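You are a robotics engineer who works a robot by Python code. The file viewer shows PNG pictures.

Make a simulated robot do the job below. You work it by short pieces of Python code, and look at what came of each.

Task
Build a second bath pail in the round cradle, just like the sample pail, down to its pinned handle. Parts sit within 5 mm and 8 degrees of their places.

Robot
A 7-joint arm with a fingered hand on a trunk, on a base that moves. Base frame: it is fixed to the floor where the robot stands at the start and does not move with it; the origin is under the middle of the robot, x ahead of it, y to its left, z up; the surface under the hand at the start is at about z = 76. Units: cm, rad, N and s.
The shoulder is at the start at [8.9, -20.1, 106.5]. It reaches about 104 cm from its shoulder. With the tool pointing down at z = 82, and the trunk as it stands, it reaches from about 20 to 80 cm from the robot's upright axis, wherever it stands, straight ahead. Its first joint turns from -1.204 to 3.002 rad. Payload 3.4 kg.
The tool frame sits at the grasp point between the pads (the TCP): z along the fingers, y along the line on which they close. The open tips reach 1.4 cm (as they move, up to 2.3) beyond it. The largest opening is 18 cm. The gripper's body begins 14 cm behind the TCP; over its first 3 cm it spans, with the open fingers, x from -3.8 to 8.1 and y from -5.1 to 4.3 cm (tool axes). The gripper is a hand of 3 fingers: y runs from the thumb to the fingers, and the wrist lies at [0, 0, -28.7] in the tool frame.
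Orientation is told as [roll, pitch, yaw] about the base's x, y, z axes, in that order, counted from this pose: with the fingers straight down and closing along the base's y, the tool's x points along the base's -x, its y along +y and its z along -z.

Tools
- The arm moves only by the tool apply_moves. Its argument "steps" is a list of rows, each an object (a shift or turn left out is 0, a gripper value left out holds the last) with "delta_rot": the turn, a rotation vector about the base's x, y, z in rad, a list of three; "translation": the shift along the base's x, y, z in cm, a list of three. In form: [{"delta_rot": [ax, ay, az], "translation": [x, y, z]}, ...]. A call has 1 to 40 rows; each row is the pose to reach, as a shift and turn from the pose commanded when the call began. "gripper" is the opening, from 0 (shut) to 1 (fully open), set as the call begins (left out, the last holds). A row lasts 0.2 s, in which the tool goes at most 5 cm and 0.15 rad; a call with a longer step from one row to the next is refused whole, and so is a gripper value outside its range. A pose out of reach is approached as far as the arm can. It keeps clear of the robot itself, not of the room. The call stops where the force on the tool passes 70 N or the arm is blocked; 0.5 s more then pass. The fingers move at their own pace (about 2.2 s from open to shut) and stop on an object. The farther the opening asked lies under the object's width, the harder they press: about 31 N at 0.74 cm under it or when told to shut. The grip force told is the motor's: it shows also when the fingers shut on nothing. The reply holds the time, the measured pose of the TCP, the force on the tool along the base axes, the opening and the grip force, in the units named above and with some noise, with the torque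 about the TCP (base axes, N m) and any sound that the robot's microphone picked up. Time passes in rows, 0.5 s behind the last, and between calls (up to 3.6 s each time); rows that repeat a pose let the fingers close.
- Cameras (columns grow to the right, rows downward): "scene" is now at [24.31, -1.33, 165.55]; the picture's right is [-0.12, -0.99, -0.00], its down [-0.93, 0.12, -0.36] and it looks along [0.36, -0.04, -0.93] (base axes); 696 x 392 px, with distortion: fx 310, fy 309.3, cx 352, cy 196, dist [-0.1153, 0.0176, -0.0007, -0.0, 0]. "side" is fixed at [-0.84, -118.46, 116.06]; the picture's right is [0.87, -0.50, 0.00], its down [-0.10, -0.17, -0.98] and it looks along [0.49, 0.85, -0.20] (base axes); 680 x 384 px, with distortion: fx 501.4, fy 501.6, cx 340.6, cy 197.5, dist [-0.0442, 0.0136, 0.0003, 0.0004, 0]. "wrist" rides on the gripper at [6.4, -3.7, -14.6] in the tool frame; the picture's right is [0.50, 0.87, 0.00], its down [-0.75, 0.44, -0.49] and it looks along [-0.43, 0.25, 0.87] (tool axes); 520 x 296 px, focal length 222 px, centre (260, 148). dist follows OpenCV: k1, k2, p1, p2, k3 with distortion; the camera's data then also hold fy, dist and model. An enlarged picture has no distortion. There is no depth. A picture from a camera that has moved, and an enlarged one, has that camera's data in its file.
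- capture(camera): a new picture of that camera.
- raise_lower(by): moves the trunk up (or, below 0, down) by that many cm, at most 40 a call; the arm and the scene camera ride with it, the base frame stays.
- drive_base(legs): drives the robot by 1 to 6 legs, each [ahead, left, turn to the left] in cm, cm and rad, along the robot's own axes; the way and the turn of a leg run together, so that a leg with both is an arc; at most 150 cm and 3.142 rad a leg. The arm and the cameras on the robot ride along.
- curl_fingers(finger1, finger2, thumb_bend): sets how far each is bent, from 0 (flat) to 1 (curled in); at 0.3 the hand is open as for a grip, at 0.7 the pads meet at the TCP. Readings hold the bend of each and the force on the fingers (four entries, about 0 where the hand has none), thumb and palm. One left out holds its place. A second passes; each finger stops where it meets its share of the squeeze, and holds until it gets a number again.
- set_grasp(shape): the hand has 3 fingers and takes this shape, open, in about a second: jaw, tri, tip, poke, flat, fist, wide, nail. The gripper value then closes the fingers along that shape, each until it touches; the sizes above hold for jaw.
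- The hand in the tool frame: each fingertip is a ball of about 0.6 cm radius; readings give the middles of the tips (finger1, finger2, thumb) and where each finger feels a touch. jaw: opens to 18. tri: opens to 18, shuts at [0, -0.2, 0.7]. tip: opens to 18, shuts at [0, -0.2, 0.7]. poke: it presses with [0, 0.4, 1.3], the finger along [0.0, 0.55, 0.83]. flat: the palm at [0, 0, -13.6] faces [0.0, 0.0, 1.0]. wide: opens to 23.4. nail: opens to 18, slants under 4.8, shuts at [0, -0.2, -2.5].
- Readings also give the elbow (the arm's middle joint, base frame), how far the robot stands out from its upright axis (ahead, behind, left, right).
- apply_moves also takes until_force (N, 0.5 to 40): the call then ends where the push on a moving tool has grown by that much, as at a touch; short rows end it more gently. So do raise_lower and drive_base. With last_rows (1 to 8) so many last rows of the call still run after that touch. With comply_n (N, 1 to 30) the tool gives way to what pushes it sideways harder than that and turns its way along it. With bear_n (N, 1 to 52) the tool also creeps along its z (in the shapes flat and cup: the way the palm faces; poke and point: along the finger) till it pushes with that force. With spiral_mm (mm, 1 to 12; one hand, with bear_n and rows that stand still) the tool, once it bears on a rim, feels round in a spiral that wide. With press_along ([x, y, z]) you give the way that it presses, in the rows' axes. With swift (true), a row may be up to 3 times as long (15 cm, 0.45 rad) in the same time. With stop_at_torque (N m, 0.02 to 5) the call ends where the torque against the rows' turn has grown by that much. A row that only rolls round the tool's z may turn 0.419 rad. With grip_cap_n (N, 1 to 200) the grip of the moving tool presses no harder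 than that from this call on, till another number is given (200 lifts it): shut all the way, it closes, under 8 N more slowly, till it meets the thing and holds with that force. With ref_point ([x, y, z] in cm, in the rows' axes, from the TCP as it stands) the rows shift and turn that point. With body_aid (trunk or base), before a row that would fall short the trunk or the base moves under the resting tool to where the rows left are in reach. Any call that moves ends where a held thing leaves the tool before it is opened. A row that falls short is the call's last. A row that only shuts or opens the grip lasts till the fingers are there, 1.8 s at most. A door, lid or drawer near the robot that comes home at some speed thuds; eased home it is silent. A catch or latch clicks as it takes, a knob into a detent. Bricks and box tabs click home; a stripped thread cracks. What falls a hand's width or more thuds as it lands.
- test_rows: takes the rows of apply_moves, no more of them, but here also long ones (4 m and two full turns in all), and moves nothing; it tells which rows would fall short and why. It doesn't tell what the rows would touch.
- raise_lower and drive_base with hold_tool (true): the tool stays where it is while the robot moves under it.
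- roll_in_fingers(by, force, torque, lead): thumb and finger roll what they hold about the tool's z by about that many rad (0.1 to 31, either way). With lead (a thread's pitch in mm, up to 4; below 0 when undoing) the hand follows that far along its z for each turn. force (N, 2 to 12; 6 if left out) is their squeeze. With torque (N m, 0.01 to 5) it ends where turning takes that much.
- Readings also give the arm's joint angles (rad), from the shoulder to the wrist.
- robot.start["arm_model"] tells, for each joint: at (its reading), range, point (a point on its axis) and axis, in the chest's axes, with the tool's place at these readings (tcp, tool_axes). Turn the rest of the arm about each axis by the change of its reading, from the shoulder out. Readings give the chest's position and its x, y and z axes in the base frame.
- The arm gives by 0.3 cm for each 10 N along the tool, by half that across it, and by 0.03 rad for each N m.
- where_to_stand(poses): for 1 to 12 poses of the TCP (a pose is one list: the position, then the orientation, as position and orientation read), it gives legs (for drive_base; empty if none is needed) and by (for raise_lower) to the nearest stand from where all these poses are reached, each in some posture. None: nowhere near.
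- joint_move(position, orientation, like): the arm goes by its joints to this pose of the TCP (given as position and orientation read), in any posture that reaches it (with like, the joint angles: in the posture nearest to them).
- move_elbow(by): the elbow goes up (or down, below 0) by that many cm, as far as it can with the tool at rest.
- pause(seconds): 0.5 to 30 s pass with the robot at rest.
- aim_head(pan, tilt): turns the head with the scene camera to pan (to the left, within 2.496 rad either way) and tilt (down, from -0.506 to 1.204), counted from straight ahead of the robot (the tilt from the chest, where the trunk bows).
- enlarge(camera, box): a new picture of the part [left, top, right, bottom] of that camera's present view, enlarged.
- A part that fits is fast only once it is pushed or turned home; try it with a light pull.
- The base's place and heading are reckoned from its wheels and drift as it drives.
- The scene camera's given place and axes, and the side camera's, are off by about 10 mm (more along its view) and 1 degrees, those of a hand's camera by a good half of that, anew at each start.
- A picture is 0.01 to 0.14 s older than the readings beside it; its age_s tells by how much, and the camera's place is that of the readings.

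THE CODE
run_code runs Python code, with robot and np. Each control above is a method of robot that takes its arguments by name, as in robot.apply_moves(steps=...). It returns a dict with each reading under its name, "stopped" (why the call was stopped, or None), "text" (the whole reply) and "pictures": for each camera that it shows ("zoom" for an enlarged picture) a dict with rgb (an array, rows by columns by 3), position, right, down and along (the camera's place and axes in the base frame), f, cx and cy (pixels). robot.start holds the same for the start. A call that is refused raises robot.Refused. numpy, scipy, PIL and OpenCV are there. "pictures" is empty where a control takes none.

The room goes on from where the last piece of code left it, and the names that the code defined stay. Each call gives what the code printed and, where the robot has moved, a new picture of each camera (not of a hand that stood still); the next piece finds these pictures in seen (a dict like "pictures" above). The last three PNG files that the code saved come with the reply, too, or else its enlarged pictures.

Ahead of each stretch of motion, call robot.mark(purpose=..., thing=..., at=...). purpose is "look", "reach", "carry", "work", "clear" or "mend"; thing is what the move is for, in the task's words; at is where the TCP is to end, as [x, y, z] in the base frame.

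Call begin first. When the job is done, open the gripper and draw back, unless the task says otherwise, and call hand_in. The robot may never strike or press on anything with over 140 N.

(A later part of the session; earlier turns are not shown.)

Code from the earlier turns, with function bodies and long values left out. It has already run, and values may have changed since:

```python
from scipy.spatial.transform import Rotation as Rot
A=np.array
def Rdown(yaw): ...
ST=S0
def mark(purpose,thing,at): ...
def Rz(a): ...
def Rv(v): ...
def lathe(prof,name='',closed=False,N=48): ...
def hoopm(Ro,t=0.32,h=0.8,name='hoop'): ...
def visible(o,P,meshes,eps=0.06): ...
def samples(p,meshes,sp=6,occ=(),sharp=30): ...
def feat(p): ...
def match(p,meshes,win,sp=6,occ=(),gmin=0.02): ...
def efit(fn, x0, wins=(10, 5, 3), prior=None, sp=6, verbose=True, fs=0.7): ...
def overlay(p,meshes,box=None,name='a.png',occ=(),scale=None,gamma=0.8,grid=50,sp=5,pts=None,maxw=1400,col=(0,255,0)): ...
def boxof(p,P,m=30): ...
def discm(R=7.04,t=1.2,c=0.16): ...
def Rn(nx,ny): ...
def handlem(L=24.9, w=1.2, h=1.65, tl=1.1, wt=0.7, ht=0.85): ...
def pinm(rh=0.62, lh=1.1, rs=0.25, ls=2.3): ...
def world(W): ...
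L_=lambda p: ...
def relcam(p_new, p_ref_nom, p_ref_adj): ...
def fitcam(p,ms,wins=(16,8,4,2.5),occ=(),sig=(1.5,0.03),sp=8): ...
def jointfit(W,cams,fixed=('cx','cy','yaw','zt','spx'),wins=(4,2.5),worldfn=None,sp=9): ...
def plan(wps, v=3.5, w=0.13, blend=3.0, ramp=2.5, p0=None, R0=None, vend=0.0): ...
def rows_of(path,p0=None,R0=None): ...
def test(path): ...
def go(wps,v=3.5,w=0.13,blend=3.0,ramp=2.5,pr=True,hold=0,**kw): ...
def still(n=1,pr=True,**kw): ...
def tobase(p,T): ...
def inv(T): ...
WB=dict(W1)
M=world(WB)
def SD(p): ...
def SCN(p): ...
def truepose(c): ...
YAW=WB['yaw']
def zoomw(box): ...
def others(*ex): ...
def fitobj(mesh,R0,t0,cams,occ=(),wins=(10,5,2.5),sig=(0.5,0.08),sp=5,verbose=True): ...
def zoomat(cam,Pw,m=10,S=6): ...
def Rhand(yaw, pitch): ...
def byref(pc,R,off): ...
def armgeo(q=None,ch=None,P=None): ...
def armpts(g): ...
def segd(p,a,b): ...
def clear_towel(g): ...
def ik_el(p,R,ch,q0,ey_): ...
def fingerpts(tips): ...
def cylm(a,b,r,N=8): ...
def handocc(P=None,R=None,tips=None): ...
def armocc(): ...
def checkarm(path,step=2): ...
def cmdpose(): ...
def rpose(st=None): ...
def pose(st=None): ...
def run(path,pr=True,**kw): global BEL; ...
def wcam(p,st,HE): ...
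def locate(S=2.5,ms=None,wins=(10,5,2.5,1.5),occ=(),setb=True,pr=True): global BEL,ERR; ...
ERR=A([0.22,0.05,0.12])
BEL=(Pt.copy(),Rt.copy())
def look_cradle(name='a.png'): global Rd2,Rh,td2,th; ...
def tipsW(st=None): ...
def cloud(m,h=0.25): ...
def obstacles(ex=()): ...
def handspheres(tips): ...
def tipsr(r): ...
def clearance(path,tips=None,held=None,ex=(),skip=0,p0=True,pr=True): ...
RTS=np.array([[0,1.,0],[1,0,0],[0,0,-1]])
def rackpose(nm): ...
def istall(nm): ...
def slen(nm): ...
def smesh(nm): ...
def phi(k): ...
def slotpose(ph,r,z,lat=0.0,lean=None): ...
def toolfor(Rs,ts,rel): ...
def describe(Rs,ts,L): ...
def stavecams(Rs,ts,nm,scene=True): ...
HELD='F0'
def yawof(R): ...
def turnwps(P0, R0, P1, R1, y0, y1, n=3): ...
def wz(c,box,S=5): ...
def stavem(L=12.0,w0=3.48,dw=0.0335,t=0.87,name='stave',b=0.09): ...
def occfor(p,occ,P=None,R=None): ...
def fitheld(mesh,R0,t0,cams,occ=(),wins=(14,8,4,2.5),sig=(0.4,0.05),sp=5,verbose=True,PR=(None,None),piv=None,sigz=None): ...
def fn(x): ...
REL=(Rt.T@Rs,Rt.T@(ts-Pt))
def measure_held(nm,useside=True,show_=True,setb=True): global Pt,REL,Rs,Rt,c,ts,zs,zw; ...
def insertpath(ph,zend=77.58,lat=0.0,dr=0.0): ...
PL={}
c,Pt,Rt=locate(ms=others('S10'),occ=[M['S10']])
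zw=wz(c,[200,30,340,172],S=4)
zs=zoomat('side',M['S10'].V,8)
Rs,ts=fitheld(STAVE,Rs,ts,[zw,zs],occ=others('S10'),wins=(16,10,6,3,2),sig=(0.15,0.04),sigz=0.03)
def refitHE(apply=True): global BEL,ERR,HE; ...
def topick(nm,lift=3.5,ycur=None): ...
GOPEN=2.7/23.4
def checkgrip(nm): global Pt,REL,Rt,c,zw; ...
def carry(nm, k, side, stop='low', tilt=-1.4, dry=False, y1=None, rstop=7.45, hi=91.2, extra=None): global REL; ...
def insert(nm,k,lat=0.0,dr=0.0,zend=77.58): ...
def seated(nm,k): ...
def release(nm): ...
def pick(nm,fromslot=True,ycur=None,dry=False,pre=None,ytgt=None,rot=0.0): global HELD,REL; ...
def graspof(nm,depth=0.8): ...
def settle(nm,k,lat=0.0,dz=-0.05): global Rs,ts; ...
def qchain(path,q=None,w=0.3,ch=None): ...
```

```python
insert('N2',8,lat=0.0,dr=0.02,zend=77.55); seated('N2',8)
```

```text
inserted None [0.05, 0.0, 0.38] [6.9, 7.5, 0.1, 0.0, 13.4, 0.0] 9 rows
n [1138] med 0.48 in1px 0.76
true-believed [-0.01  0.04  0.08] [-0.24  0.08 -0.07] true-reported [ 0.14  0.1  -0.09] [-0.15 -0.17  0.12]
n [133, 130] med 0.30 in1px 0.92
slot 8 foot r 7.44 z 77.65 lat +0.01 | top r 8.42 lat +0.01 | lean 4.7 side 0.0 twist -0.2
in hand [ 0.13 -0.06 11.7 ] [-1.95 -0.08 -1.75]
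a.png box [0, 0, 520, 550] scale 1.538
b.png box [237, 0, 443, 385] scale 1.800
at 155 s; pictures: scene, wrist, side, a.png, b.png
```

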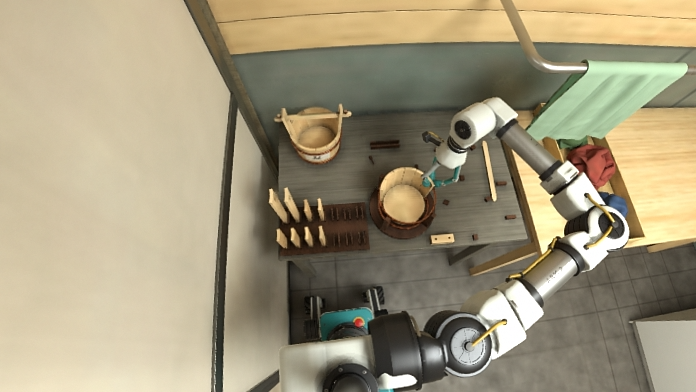

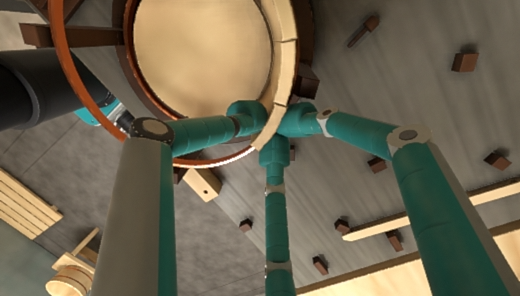

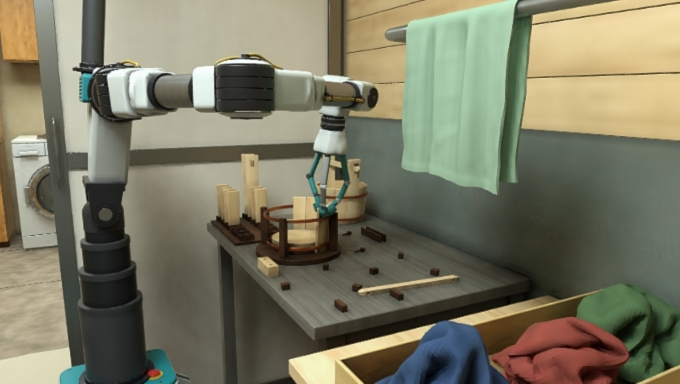

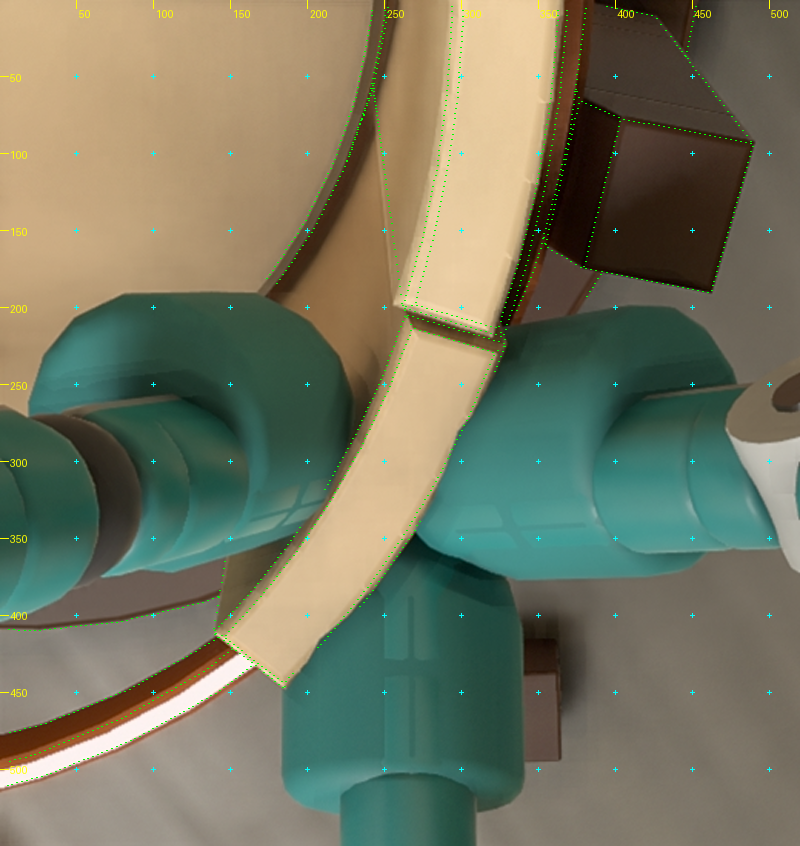

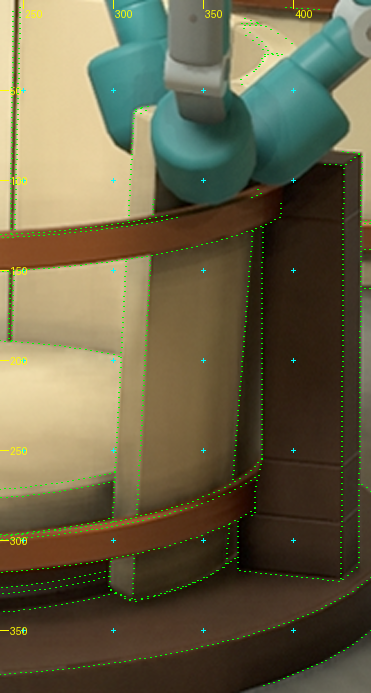

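```python
src='''
def yawpath(pts,R0,R1,y0,y1,f0=0.0,f1=1.0):
    # pts: polyline of TCP places; the yaw runs with the way travelled
    pts=[A(p,float) for p in pts]; d=np.r_[0,np.cumsum([np.linalg.norm(b-a) for a,b in zip(pts,pts[1:])])]; out=[]
    T0=Rot.from_matrix(Rdown(y0).T@R0).as_rotvec(); T1=Rot.from_matrix(Rdown(y1).T@R1).as_rotvec()
    for i in range(len(pts)-1):
        n=max(1,int(np.ceil(abs(y1-y0)*(d[i+1]-d[i])/d[-1]/(f1-f0)/0.6)))
        for t in np.arange(1,n+1)/n:
            u=np.clip(((d[i]+t*(d[i+1]-d[i]))/d[-1]-f0)/(f1-f0),0,1)
            out.append((pts[i]+t*(pts[i+1]-pts[i]),Rdown(y0+u*(y1-y0))@Rv(T0*(1-u)+T1*u)))
    return out
def pick2(nm,via=(),up=4.5,dry=False,hover=4.5,f0=0.0):
    global REL,HELD
    GP,GR=graspof(nm); P,R=pose(); y0=(yawof(R)+0.7)%(2*np.pi)-0.7; y1=YAW+np.pi
    wps=[(P-R[:,2]*2.5,R,2.0),(P-R[:,2]*up,R)]
    wps+=yawpath([wps[-1][0]]+list(via)+[GP+[0,0,hover]],R,GR,y0,y1,f0)+[(GP+[0,0,2.0],GR,2.5),(GP,GR,1.2)]
    path=plan(wps,v=3.5,w=0.14,blend=2.0)
    t=robot.test_rows(steps=rows_of(path)); ok='every row is in reach' in t['text']
    wh,_=clearance(path,tips=tipsr(1.95),skip=2); clearance(path[:-4],tips=tipsr(1.95),skip=3); checkarm(path,4)
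    if not ok: print(t['text'])
    if dry or not ok or wh[0]<0.1: return False
    mark('reach','tall stave' if istall(nm) else 'stave',GP)
    r=run(path,pr=False,gripper=GOPEN); print('at grasp',r['stopped'],r['wrist_force'],r['finger forces'],rpose()[0]+ERR-GP,r['joint angles'])
    if r['stopped'] or max(r['finger forces'])>1: return False
    r=still(1,pr=False,gripper=0.75/23.4,grip_cap_n=10); print('grip',r['grip_width'],r['finger forces'],r['fingertips'],r.get('mean force'))
    HELD=nm
    c,Pt,Rt=locate(S=2,ms=others(nm),occ=[M[nm]])
    Rs,ts=rackpose(nm); L=slen(nm); top=Rt.T@(ts+Rs[:,2]*(L-1.0)-Pt)
    top=np.array([top[0],-0.45,top[2]-0.08]); Rr=Rv(np.radians([-2.0,-0.25,0]))@RTS.T
    REL=(Rr,top-Rr[:,2]*(L-1.0)); print('expected in hand',REL[1])
    return 0.9<r['grip_width']<1.6
def conep(k,z,dr=0.0,arc=0.0): return slotpose(phi(k)+arc/8.0,7.41+0.0875*(z-77.6)+dr,z)
def carry2(nm,k,stops,via=(),hi=91.2,dry=False,y1=None,f1=1.0,minc=0.15):
    # stops: (z,dr,arc) of the foot along the way down; via: (x,y) of the TCP at transit height
    P,R=pose(); y0=YAW+np.pi; y1=phi(k)-np.pi/2 if y1 is None else y1; up=hi-WB['zr']
    tail=[toolfor(*conep(k,*s),REL) for s in stops]; tail[-1]=tail[-1]+(2.0,)
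    f=0.12 if abs(y1-y0)>0.8 else 0.0; ya=y0+f*(y1-y0)
    wps=[(P+[0,0,3],R,2.0),(P+[0,0,up-1.0],Rdown(ya))]
    zt_=P[2]+up+0.8
    tw=yawpath([P+[0,0,up+0.8]]+[[x,y,zt_] for x,y in via]+[tail[0][0]+[0,0,0.8]],Rdown(ya),tail[0][1],ya,y1,0,f1)
    wps+=[(P+[0,0,up+0.8],Rdown(ya))]+tw+tail
    path=plan(wps,v=3.5,w=0.14,blend=2.0)
    t=robot.test_rows(steps=rows_of(path)); ok='every row is in reach' in t['text']
    wh,wo=clearance(path,held=smesh(nm).moved(*REL),ex=(nm,),skip=3); clearance(path[:-4],held=smesh(nm).moved(*REL),ex=(nm,),skip=4); checkarm(path,2)
    if not ok: print(t['text'])
    if dry or not ok or wh[0]<0.15 or wo[0]<minc: return False
    M.pop(nm,None)
    mark('carry','tall stave' if istall(nm) else 'stave',path[-1][0])
    r=run(path+[path[-1]],pr=False); print('at stop',r['stopped'],r['wrist_force'],r['finger forces'],r['grip_width'],r['joint angles'])
    return r['stopped'] is None
'''
open('tools11.py','w').write(src); exec(src)
print(graspof('F5')[0],graspof('F6')[0],graspof('F3')[0])
g=graspof('F5')[0]
pick2('F5',via=[g+[0.3,-12,4.5]],dry=True)
```

```text
[53.76 33.   98.15] [53.93 37.18 98.15] [53.4  24.65 88.7 ]
clearance hand (np.float64(0.4), 'F5', 19) held (9, '', 0) of 20 rows
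clearance hand (np.float64(2.78), 'S8', 3) held (9, '', 0) of 16 rows
towel/rail clearance [11.69  7.68] end q [ 1.92  0.19 -1.66  1.56 -1.31  1.54 -0.17] elbow [ 49.55  -2.45 127.21]
at 155 s; pictures: scene, wrist, side
```

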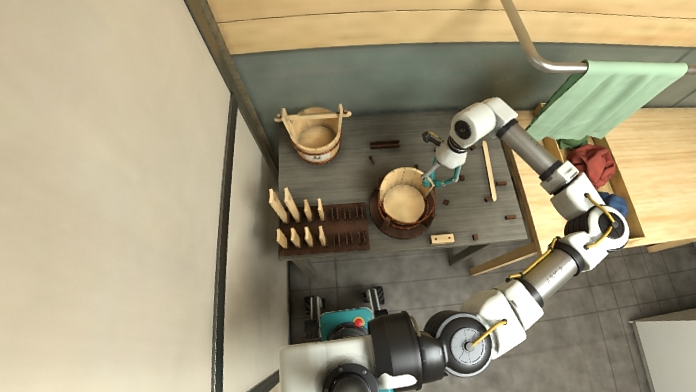

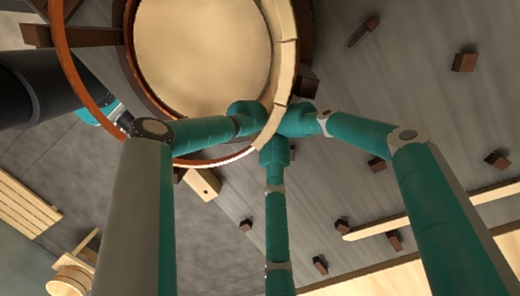

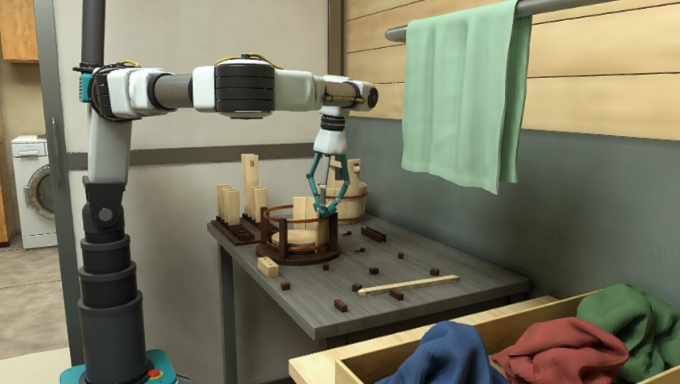

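```python
release('N2')
ok=pick2('F5',via=[g+[0.3,-12,4.5]])
print(ok)
if ok: carry2('F5',7,[(90.6,-1.5,-0.8),(88.0,-1.25,-0.8),(84.5,-0.8,-0.7),(81.5,-0.4,-0.55)],hi=90.4,dry=True)
```

```text
released 2.75 [0.1, 0.0, 0.0, 0.0, 0.1, 0.1] [-0.15, 0.01, 0.26]
clearance hand (np.float64(0.4), 'F5', 19) held (9, '', 0) of 20 rows
clearance hand (np.float64(2.78), 'S8', 3) held (9, '', 0) of 16 rows
towel/rail clearance [11.69  7.68] end q [ 1.92  0.19 -1.66  1.56 -1.31  1.54 -0.17] elbow [ 49.56  -2.45 127.21]
at grasp None [0.1, -0.2, 0.3] [0.0, 0.0, 0.0, 0.0, 0.0, 0.1] [ 0.14 -0.09  0.07] [1.916, 0.201, -1.653, 1.578, -1.316, 1.545, -0.162]
grip 1.22 [6.7, 7.2, 0.1, 0.0, 11.9, 0.1] [[0.65, 0.48, 0.5], [-0.49, 0.59, 0.54], [-0.08, -1.13, 0.55]] [0.04, 0.04, 0.18]
n [517] med 0.44 in1px 0.89
true-believed [-0.11 -0.28 -0.03] [-0.16  0.15  0.23] true-reported [-0.15 -0.15 -0.14] [-0.18 -0.13  0.22]
expected in hand [ 0.01  0.26 21.07]
True
clearance hand (np.float64(4.79), 'F6', 3) held (np.float64(0.51), 'S8', 22) of 23 rows
clearance hand (9, '', 0) held (np.float64(0.83), 'S8', 18) of 19 rows
towel/rail clearance [11.36  4.93] end q [ 1.93  1.35 -1.55  1.83 -1.34  1.75 -0.94] elbow [ 23.5  -34.75 120.93]
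at 162 s; pictures: scene, wrist, side, 842_zoom.png, 843_zoom.png, 844_zoom.png
```

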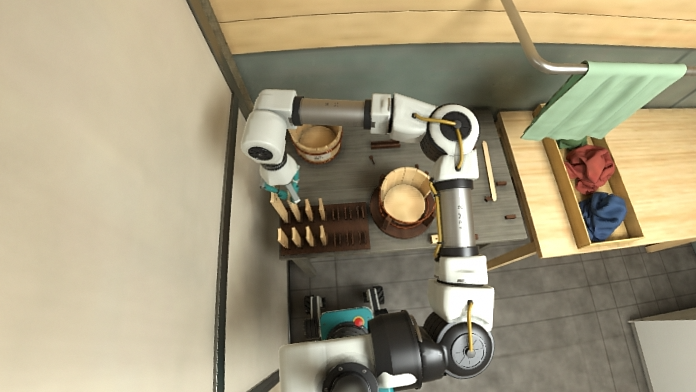

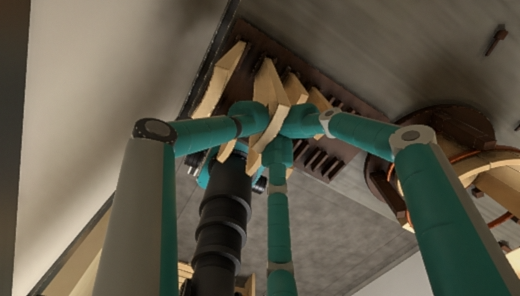

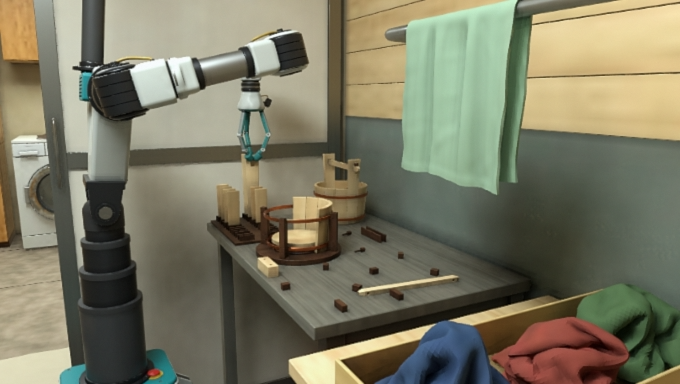

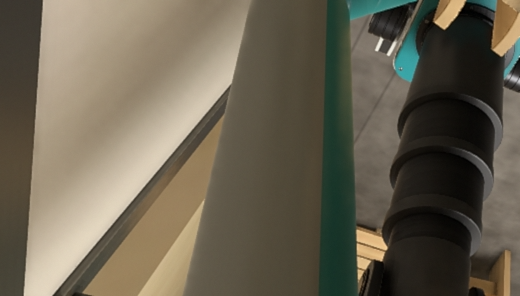

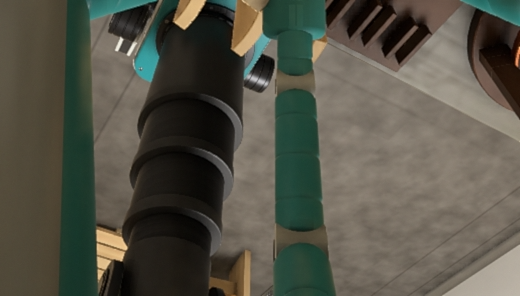

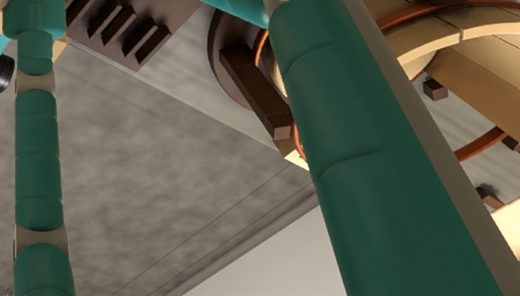

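```python
def measure_held(nm,useside=True,show_=True,setb=True):
    global REL,Rs,ts,c,Pt,Rt,zw,zs
    P,R=pose(); S0_=smesh(nm).moved(R@REL[0],P+R@REL[1])
    c,Pt,Rt=locate(occ=[S0_],setb=setb)
    zw=wz(c,[222,52 if istall(nm) else 62,326,172],S=5); cams=[zw]
    if useside: zs=zoomat('side',S0_.V,5); cams.append(zs)
    Rs,ts=fitheld(smesh(nm),Rt@REL[0],Pt+Rt@REL[1],cams,occ=others(),wins=(12,6,3,2),sig=(0.1,0.04),sigz=0.05,PR=(Pt,Rt),piv=[0,0,slen(nm)-1])
    REL=(Rt.T@Rs,Rt.T@(ts-Pt)); print(describe(Rs,ts,slen(nm))); print('in hand',REL[1],np.degrees(Rot.from_matrix(REL[0]@RTS).as_rotvec()))
    if show_:
        ms=[smesh(nm).moved(Rs,ts)]
        overlay(zw,ms+others(),name='a.png',occ=occfor(zw,(),Pt,Rt),maxw=800)
        if useside: overlay(zs,ms+others(),boxof(zs,ms[0].V,60),name='b.png',occ=occfor(zs,(),Pt,Rt),scale=1.8)
if carry2('F5',7,[(90.6,-1.5,-0.8),(88.0,-1.25,-0.8),(84.5,-0.8,-0.7),(81.5,-0.4,-0.55)],hi=90.4): measure_held('F5')
```

```text
clearance hand (np.float64(4.79), 'F6', 3) held (np.float64(0.51), 'S8', 22) of 23 rows
clearance hand (9, '', 0) held (np.float64(0.83), 'S8', 18) of 19 rows
towel/rail clearance [11.36  4.93] end q [ 1.93  1.35 -1.55  1.83 -1.34  1.75 -0.94] elbow [ 23.5  -34.75 120.93]
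at stop None [0.1, 0.9, -0.7] [5.8, 7.2, 0.0, 0.0, 12.5, 0.0] 1.22 [1.92, 1.34, -1.522, 1.852, -1.333, 1.766, -0.892]
n [1115] med 0.39 in1px 0.86
true-believed [0.24 0.3  0.13] [-0.02  0.1  -0.42] true-reported [ 0.17  0.13 -0.01] [-0.13  0.1   0.19]
n [232, 282] med 0.40 in1px 0.84
slot 7 foot r 7.39 z 81.62 lat -0.25 | top r 8.84 lat -0.35 | lean 3.9 side -0.3 twist -2.4
in hand [ 0.09  0.61 21.04] [-3.09 -0.21 -1.98]
a.png box [0, 0, 520, 600] scale 1.538
b.png box [233, 0, 455, 574] scale 1.800
at 167 s; pictures: scene, wrist, side, a.png, b.png
```

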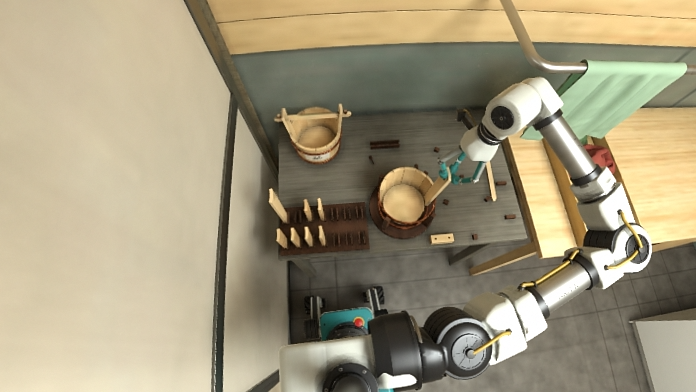

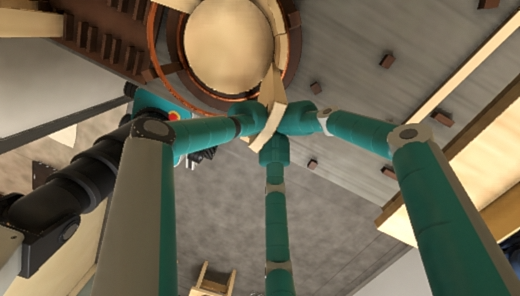

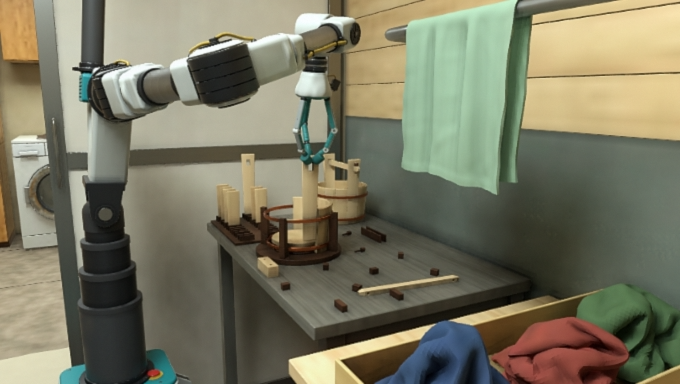

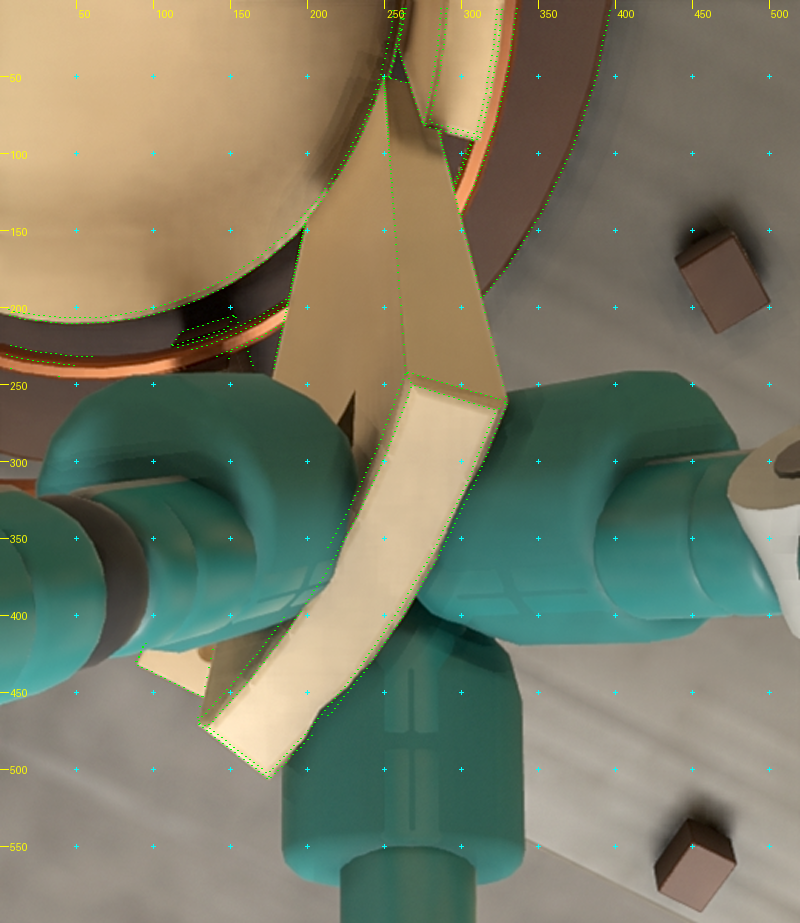

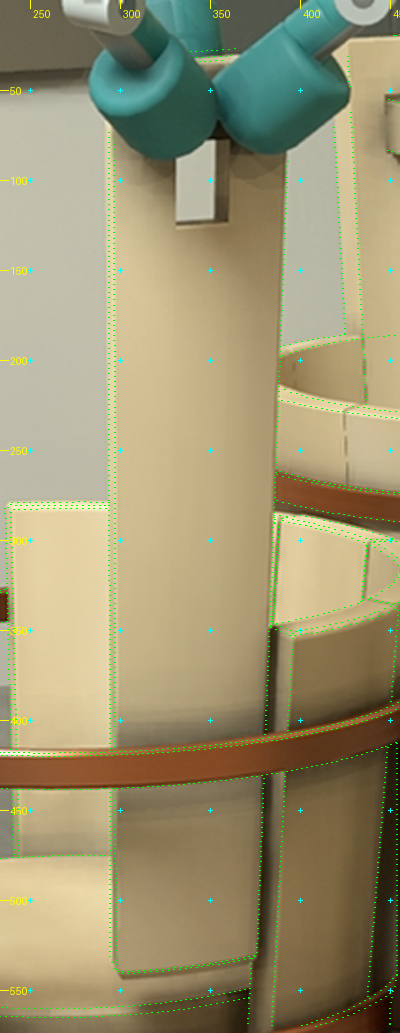

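```python
insert('F5',7,lat=-0.02,dr=0.02,zend=77.55); seated('F5',7)
```

```text
inserted None [0.16, -0.85, 2.86] [6.0, 7.0, 0.1, 0.1, 12.5, 0.0] 9 rows
n [987] med 0.44 in1px 0.84
true-believed [-0.12 -0.02  0.17] [0.07 0.   0.15] true-reported [ 0.21  0.16 -0.02] [-0.21  0.04  0.27]
n [200, 261] med 0.36 in1px 0.88
slot 7 foot r 7.40 z 77.79 lat -0.14 | top r 9.29 lat -0.15 | lean 5.1 side -0.0 twist 0.1
in hand [ 0.09  0.57 20.97] [-3.08 -0.16 -1.93]
a.png box [0, 0, 520, 600] scale 1.538
b.png box [224, 0, 450, 569] scale 1.800
at 169 s; pictures: scene, wrist, side, a.png, b.png
```

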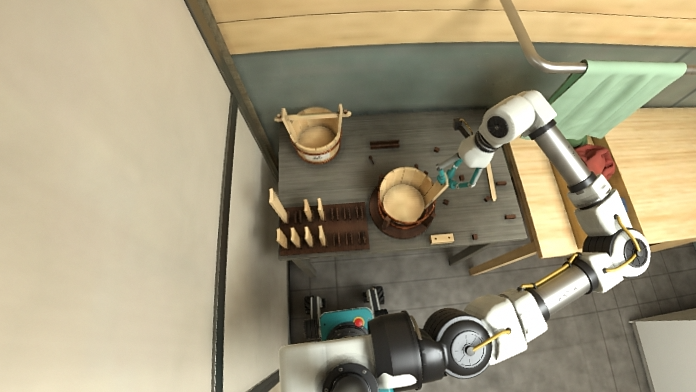

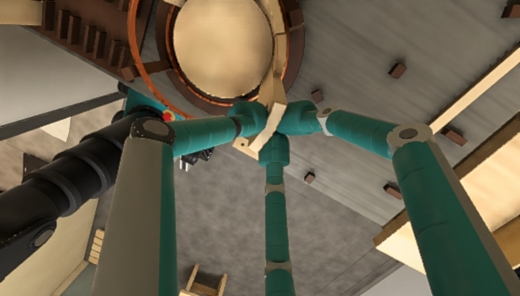

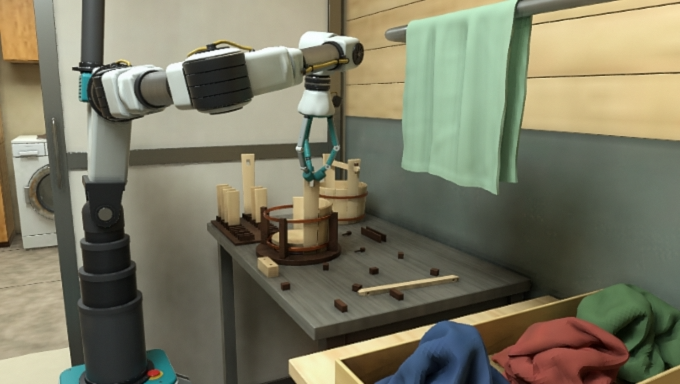

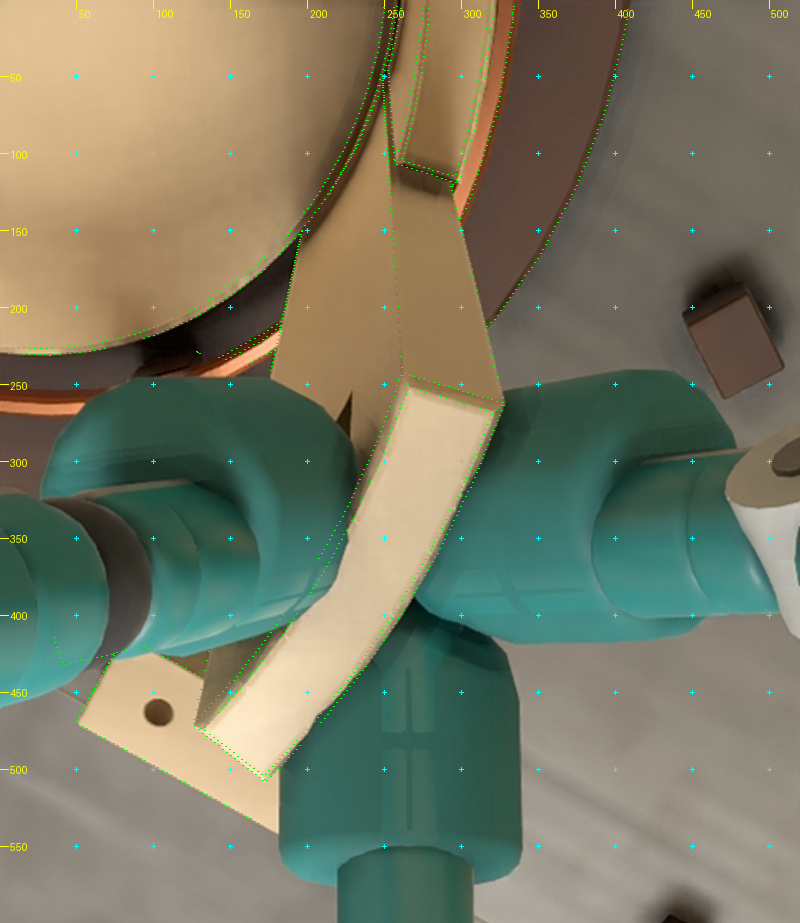

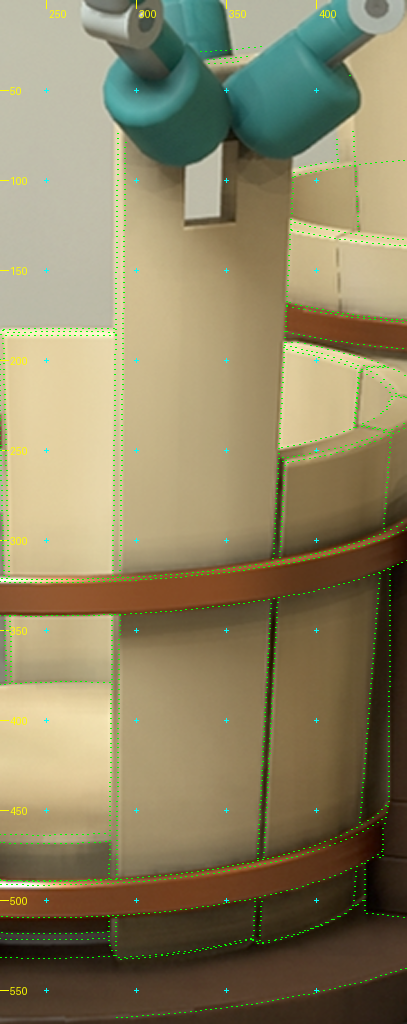

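```python
release('F5')
ok=pick2('F6',hover=4.0,up=4.0)
print(ok)
if ok: carry2('F6',0,[(90.6,-1.5,0.8),(88.0,-1.25,0.8),(84.5,-0.8,0.75),(81.5,-0.4,0.7)],hi=90.4,dry=True)
```

```text
released 2.77 [0.0, 0.0, 0.0, 0.1, 0.1, 0.0] [-0.16, 0.11, 1.17]
clearance hand (np.float64(0.4), 'F6', 20) held (9, '', 0) of 21 rows
clearance hand (np.float64(1.75), 'S7', 3) held (9, '', 0) of 17 rows
towel/rail clearance [13.41  6.19] end q [ 1.88  0.08 -1.62  1.45 -1.34  1.57 -0.16] elbow [ 50.06   1.7  126.07]
at grasp None [-0.3, -0.2, 0.3] [0.0, 0.0, 0.0, 0.0, 0.0, 0.0] [-0.27  0.01 -0.05] [1.878, 0.098, -1.625, 1.484, -1.347, 1.555, -0.143]
grip 1.22 [7.1, 6.4, 0.0, 0.0, 10.5, 0.0] [[0.52, 0.51, 0.44], [-0.56, 0.53, 0.53], [-0.01, -1.22, 0.72]] [-0.07, 0.2, -0.18]
n [344] med 0.42 in1px 0.90
true-believed [-0.35 -0.2  -0.2 ] [-0.01 -0.05 -0.05] true-reported [ 0.04 -0.16 -0.2 ] [-0.35 -0.03  0.06]
expected in hand [ 0.26  0.26 20.9 ]
True
clearance hand (9, '', 0) held (np.float64(0.46), 'hoopL', 29) of 30 rows
clearance hand (9, '', 0) held (np.float64(0.71), 'S13', 25) of 26 rows
towel/rail clearance [18.91 15.91] end q [ 2.27  0.73 -2.02  1.88 -1.21  1.53  2.55] elbow [ 38.08 -21.21 134.99]
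at 177 s; pictures: scene, wrist, side, 890_zoom.png, 891_zoom.png, 892_zoom.png
```

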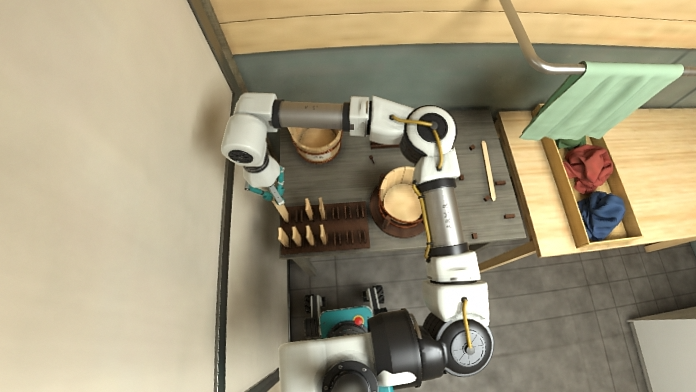

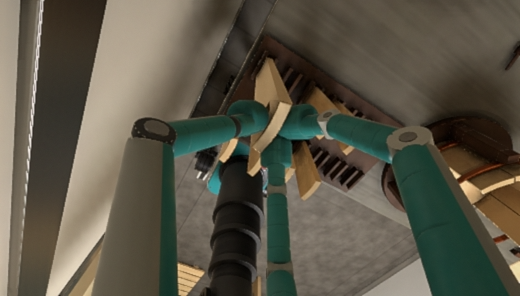

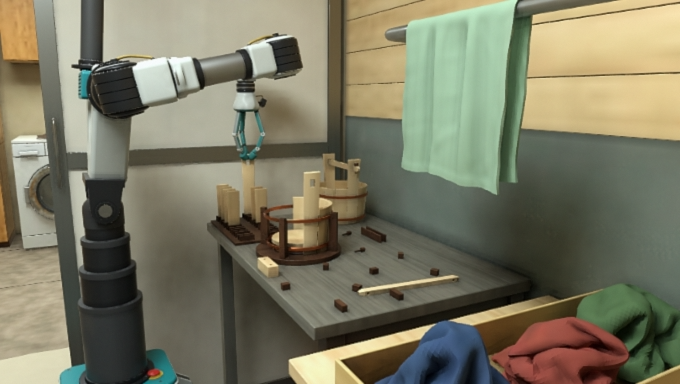

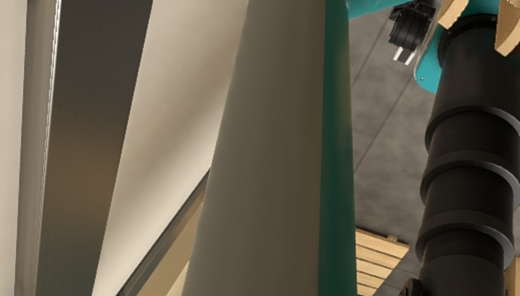

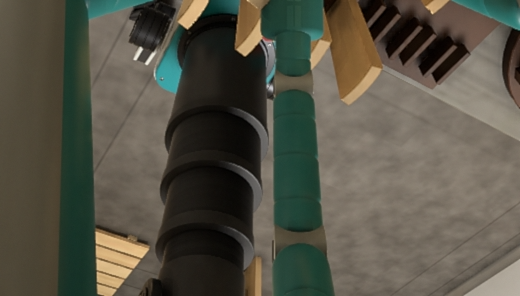

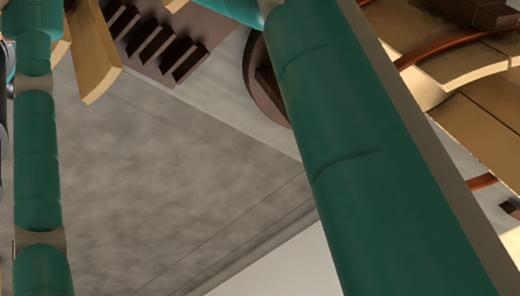

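```python
def rebel(e=(0.14,0.1,-0.05)):
    global BEL
    P,R=rpose(); BEL=(0.5*(P+A(e))+0.5*(BEL[0]+A([0.15,0.25,0.08])),BEL[1])
def retilt(nm,rv):
    global REL
    L=slen(nm); top=REL[1]+REL[0][:,2]*(L-1.0); Rr=Rv(np.radians(rv))@RTS.T; REL=(Rr,top-Rr[:,2]*(L-1.0))
print(BEL[0],rpose()[0]); rebel(); print(BEL[0]); retilt('F6',[-2.7,-0.25,-2.5])
if carry2('F6',0,[(90.6,-1.5,0.8),(88.0,-1.25,0.8),(84.5,-0.8,0.75),(81.5,-0.4,0.65)],hi=90.4): measure_held('F6')
```

```text
[53.58 36.97 97.95] [53.54 37.13 98.15]
[53.7  37.23 98.06]
clearance hand (9, '', 0) held (np.float64(0.46), 'hoopL', 29) of 30 rows
clearance hand (9, '', 0) held (np.float64(0.73), 'S13', 25) of 26 rows
towel/rail clearance [19.02 16.06] end q [ 2.27  0.72 -2.03  1.88 -1.21  1.53  2.6 ] elbow [ 38.22 -20.83 135.29]
at stop None [0.4, 0.1, -0.6] [7.6, 6.7, 0.0, 0.0, 13.0, 0.0] 1.37 [2.269, 0.71, -2.007, 1.883, -1.206, 1.559, 2.627]
n [1437] med 0.38 in1px 0.84
true-believed [ 0.12 -0.29  0.06] [-0.28  0.42  0.05] true-reported [ 0.19  0.   -0.09] [-0.02  0.1   0.32]
n [259, 252] med 0.36 in1px 0.91
slot 0 foot r 6.74 z 81.61 lat +0.05 | top r 8.89 lat +0.60 | lean 5.7 side 1.5 twist 3.5
in hand [-0.27  0.3  20.88] [-2.21 -1.66 -1.2 ]
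a.png box [0, 0, 520, 600] scale 1.538
b.png box [234, 0, 470, 535] scale 1.800
at 183 s; pictures: scene, wrist, side, a.png, b.png
```

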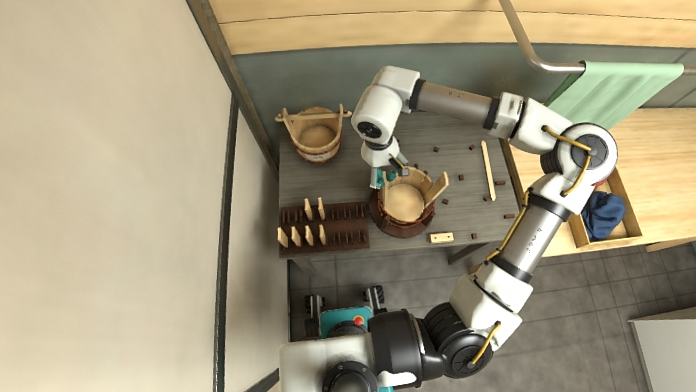

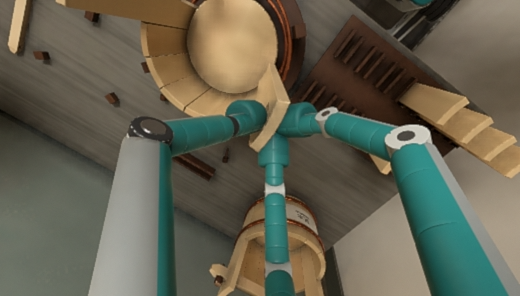

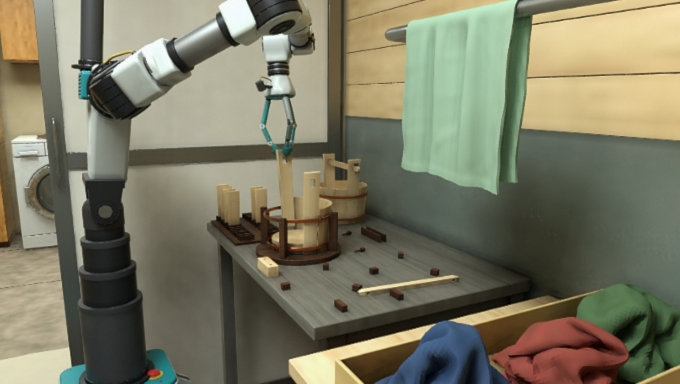

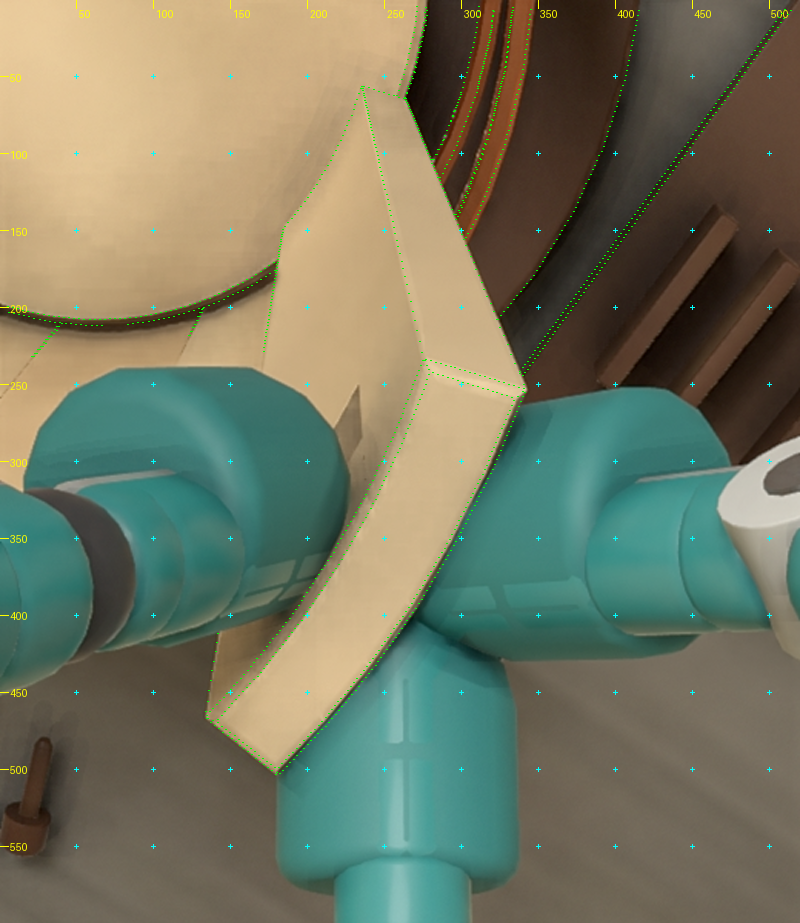

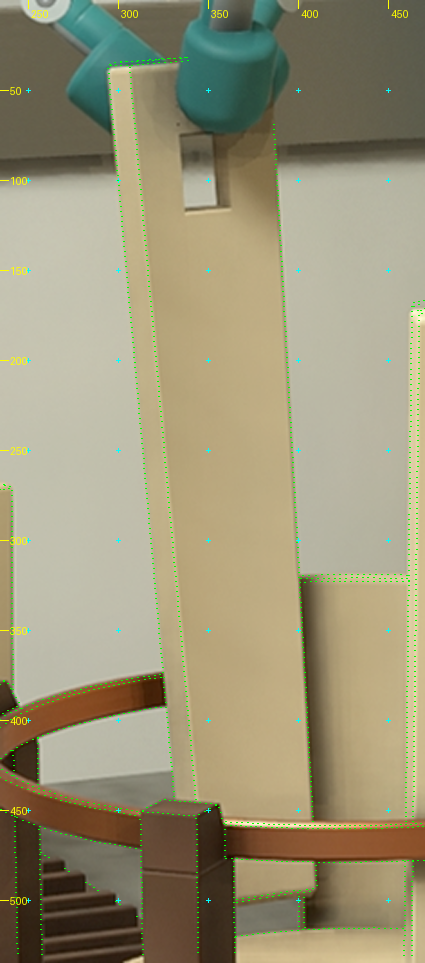

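```python
ph=phi(0)
wps=[toolfor(*slotpose(ph,7.1,81.5,0.4),REL),toolfor(*slotpose(ph,7.6,81.1,0.3),REL)]
path=plan(wps,v=0.5,w=0.03,blend=0.3,ramp=1); mark('carry','tall stave',path[-1][0])
r=run(path+[path[-1]],pr=False); print(len(path),r['stopped'],r['wrist_force'])
measure_held('F6')
```

```text
5 None [0.0, 0.1, 0.1]
n [1546] med 0.37 in1px 0.87
true-believed [ 0.05 -0.04 -0.07] [-0.05 -0.11  0.02] true-reported [ 0.21  0.03 -0.1 ] [-0.1   0.04  0.16]
n [262, 246] med 0.36 in1px 0.91
slot 0 foot r 7.53 z 81.02 lat +0.20 | top r 9.43 lat +0.24 | lean 5.1 side 0.1 twist -0.0
in hand [-0.28  0.28 20.89] [-2.15 -1.66 -1.17]
a.png box [0, 0, 520, 600] scale 1.538
b.png box [231, 0, 455, 534] scale 1.800
at 185 s; pictures: scene, wrist, side, a.png, b.png
```

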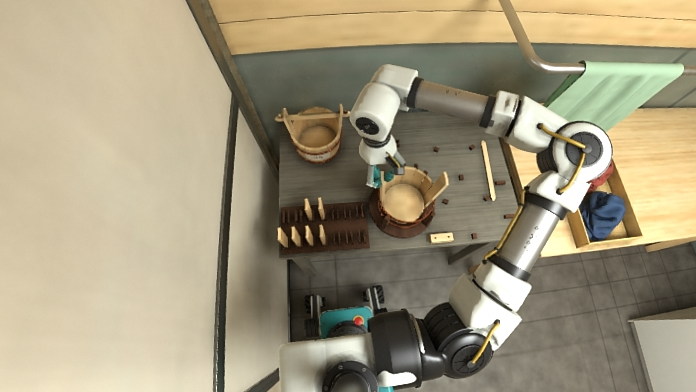

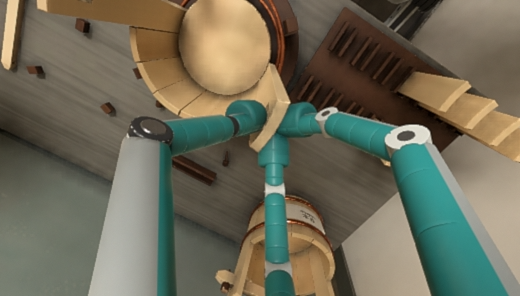

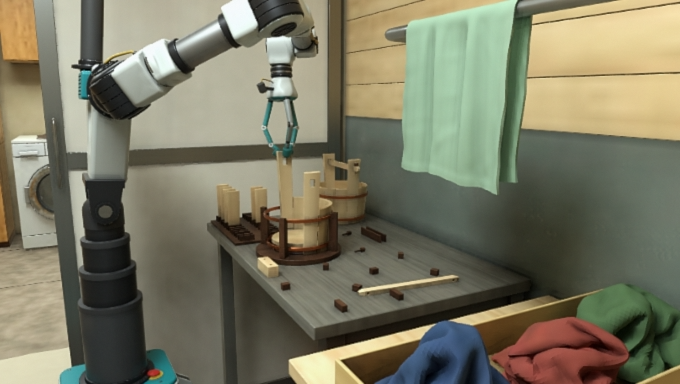

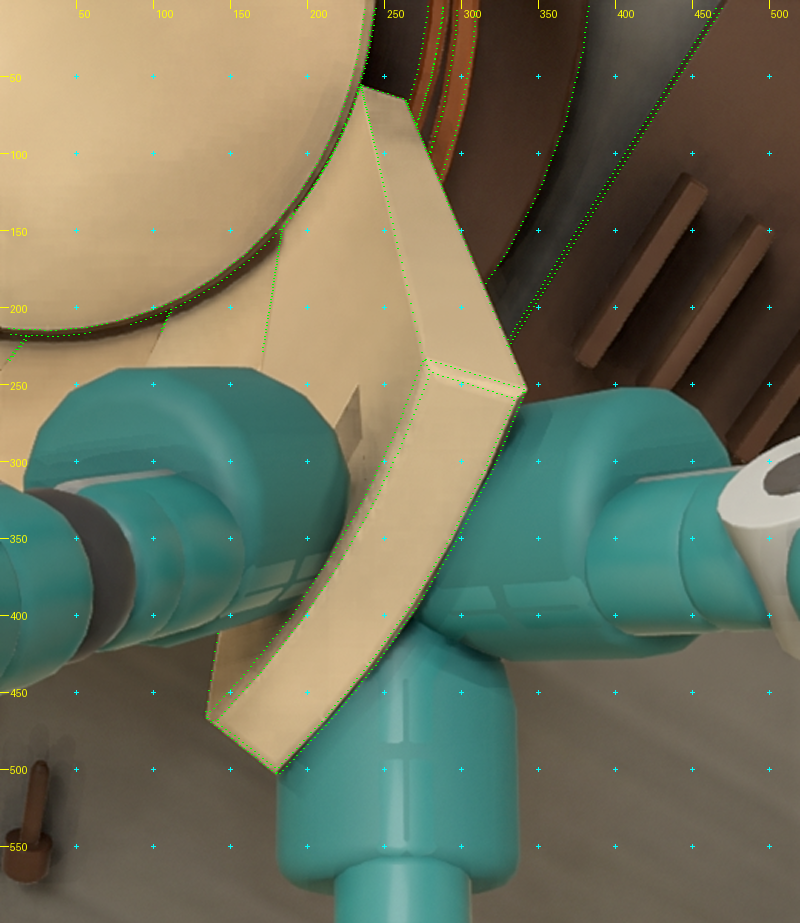

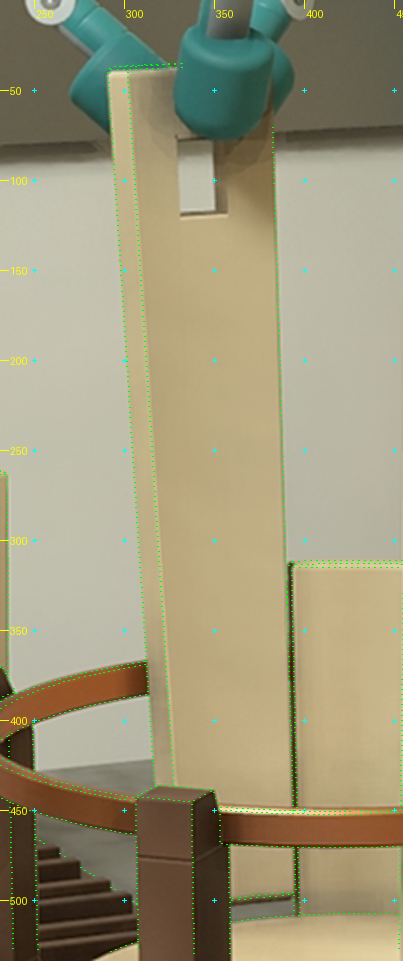

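```python
def insert(nm,k,lat=0.0,dr=0.0,zend=77.58):
    ph=phi(k); P,R=pose(); z0=(P+R@REL[1])[2]
    wps=[toolfor(*slotpose(ph,7.63+dr,min(81.0,z0-0.2),lat),REL)+(0.7,)]+[toolfor(*slotpose(ph,r_+dr,z_,lat),REL) for r_,z_ in((7.62,80.5),(7.55,79.85),(7.52,79.3),(7.41,zend))]
    path=plan(wps,v=0.6,w=0.02,blend=0.2,ramp=1)
    mark('carry','tall stave' if istall(nm) else 'stave',path[-1][0])
    r=run(path+[path[-1]]*2,pr=False); print('inserted',r['stopped'],r.get('mean force'),r['finger forces'],len(path),'rows')
insert('F6',0,lat=0.02,dr=0.02,zend=77.6); seated('F6',0)
```

```text
inserted None [0.12, -0.13, 0.19] [7.5, 6.7, 0.0, 0.0, 13.0, 0.0] 7 rows
n [1425] med 0.42 in1px 0.86
true-believed [0.09 0.05 0.1 ] [-0.05 -0.03 -0.01] true-reported [ 0.21  0.01 -0.22] [-0.05  0.12  0.15]
n [242, 189] med 0.31 in1px 0.91
slot 0 foot r 7.41 z 77.75 lat +0.04 | top r 9.34 lat -0.06 | lean 5.2 side -0.3 twist 0.1
in hand [-0.16  0.23 20.86] [-2.02 -1.36 -1.32]
a.png box [0, 0, 520, 600] scale 1.538
b.png box [231, 0, 452, 531] scale 1.800
at 187 s; pictures: scene, wrist, side, a.png, b.png
```

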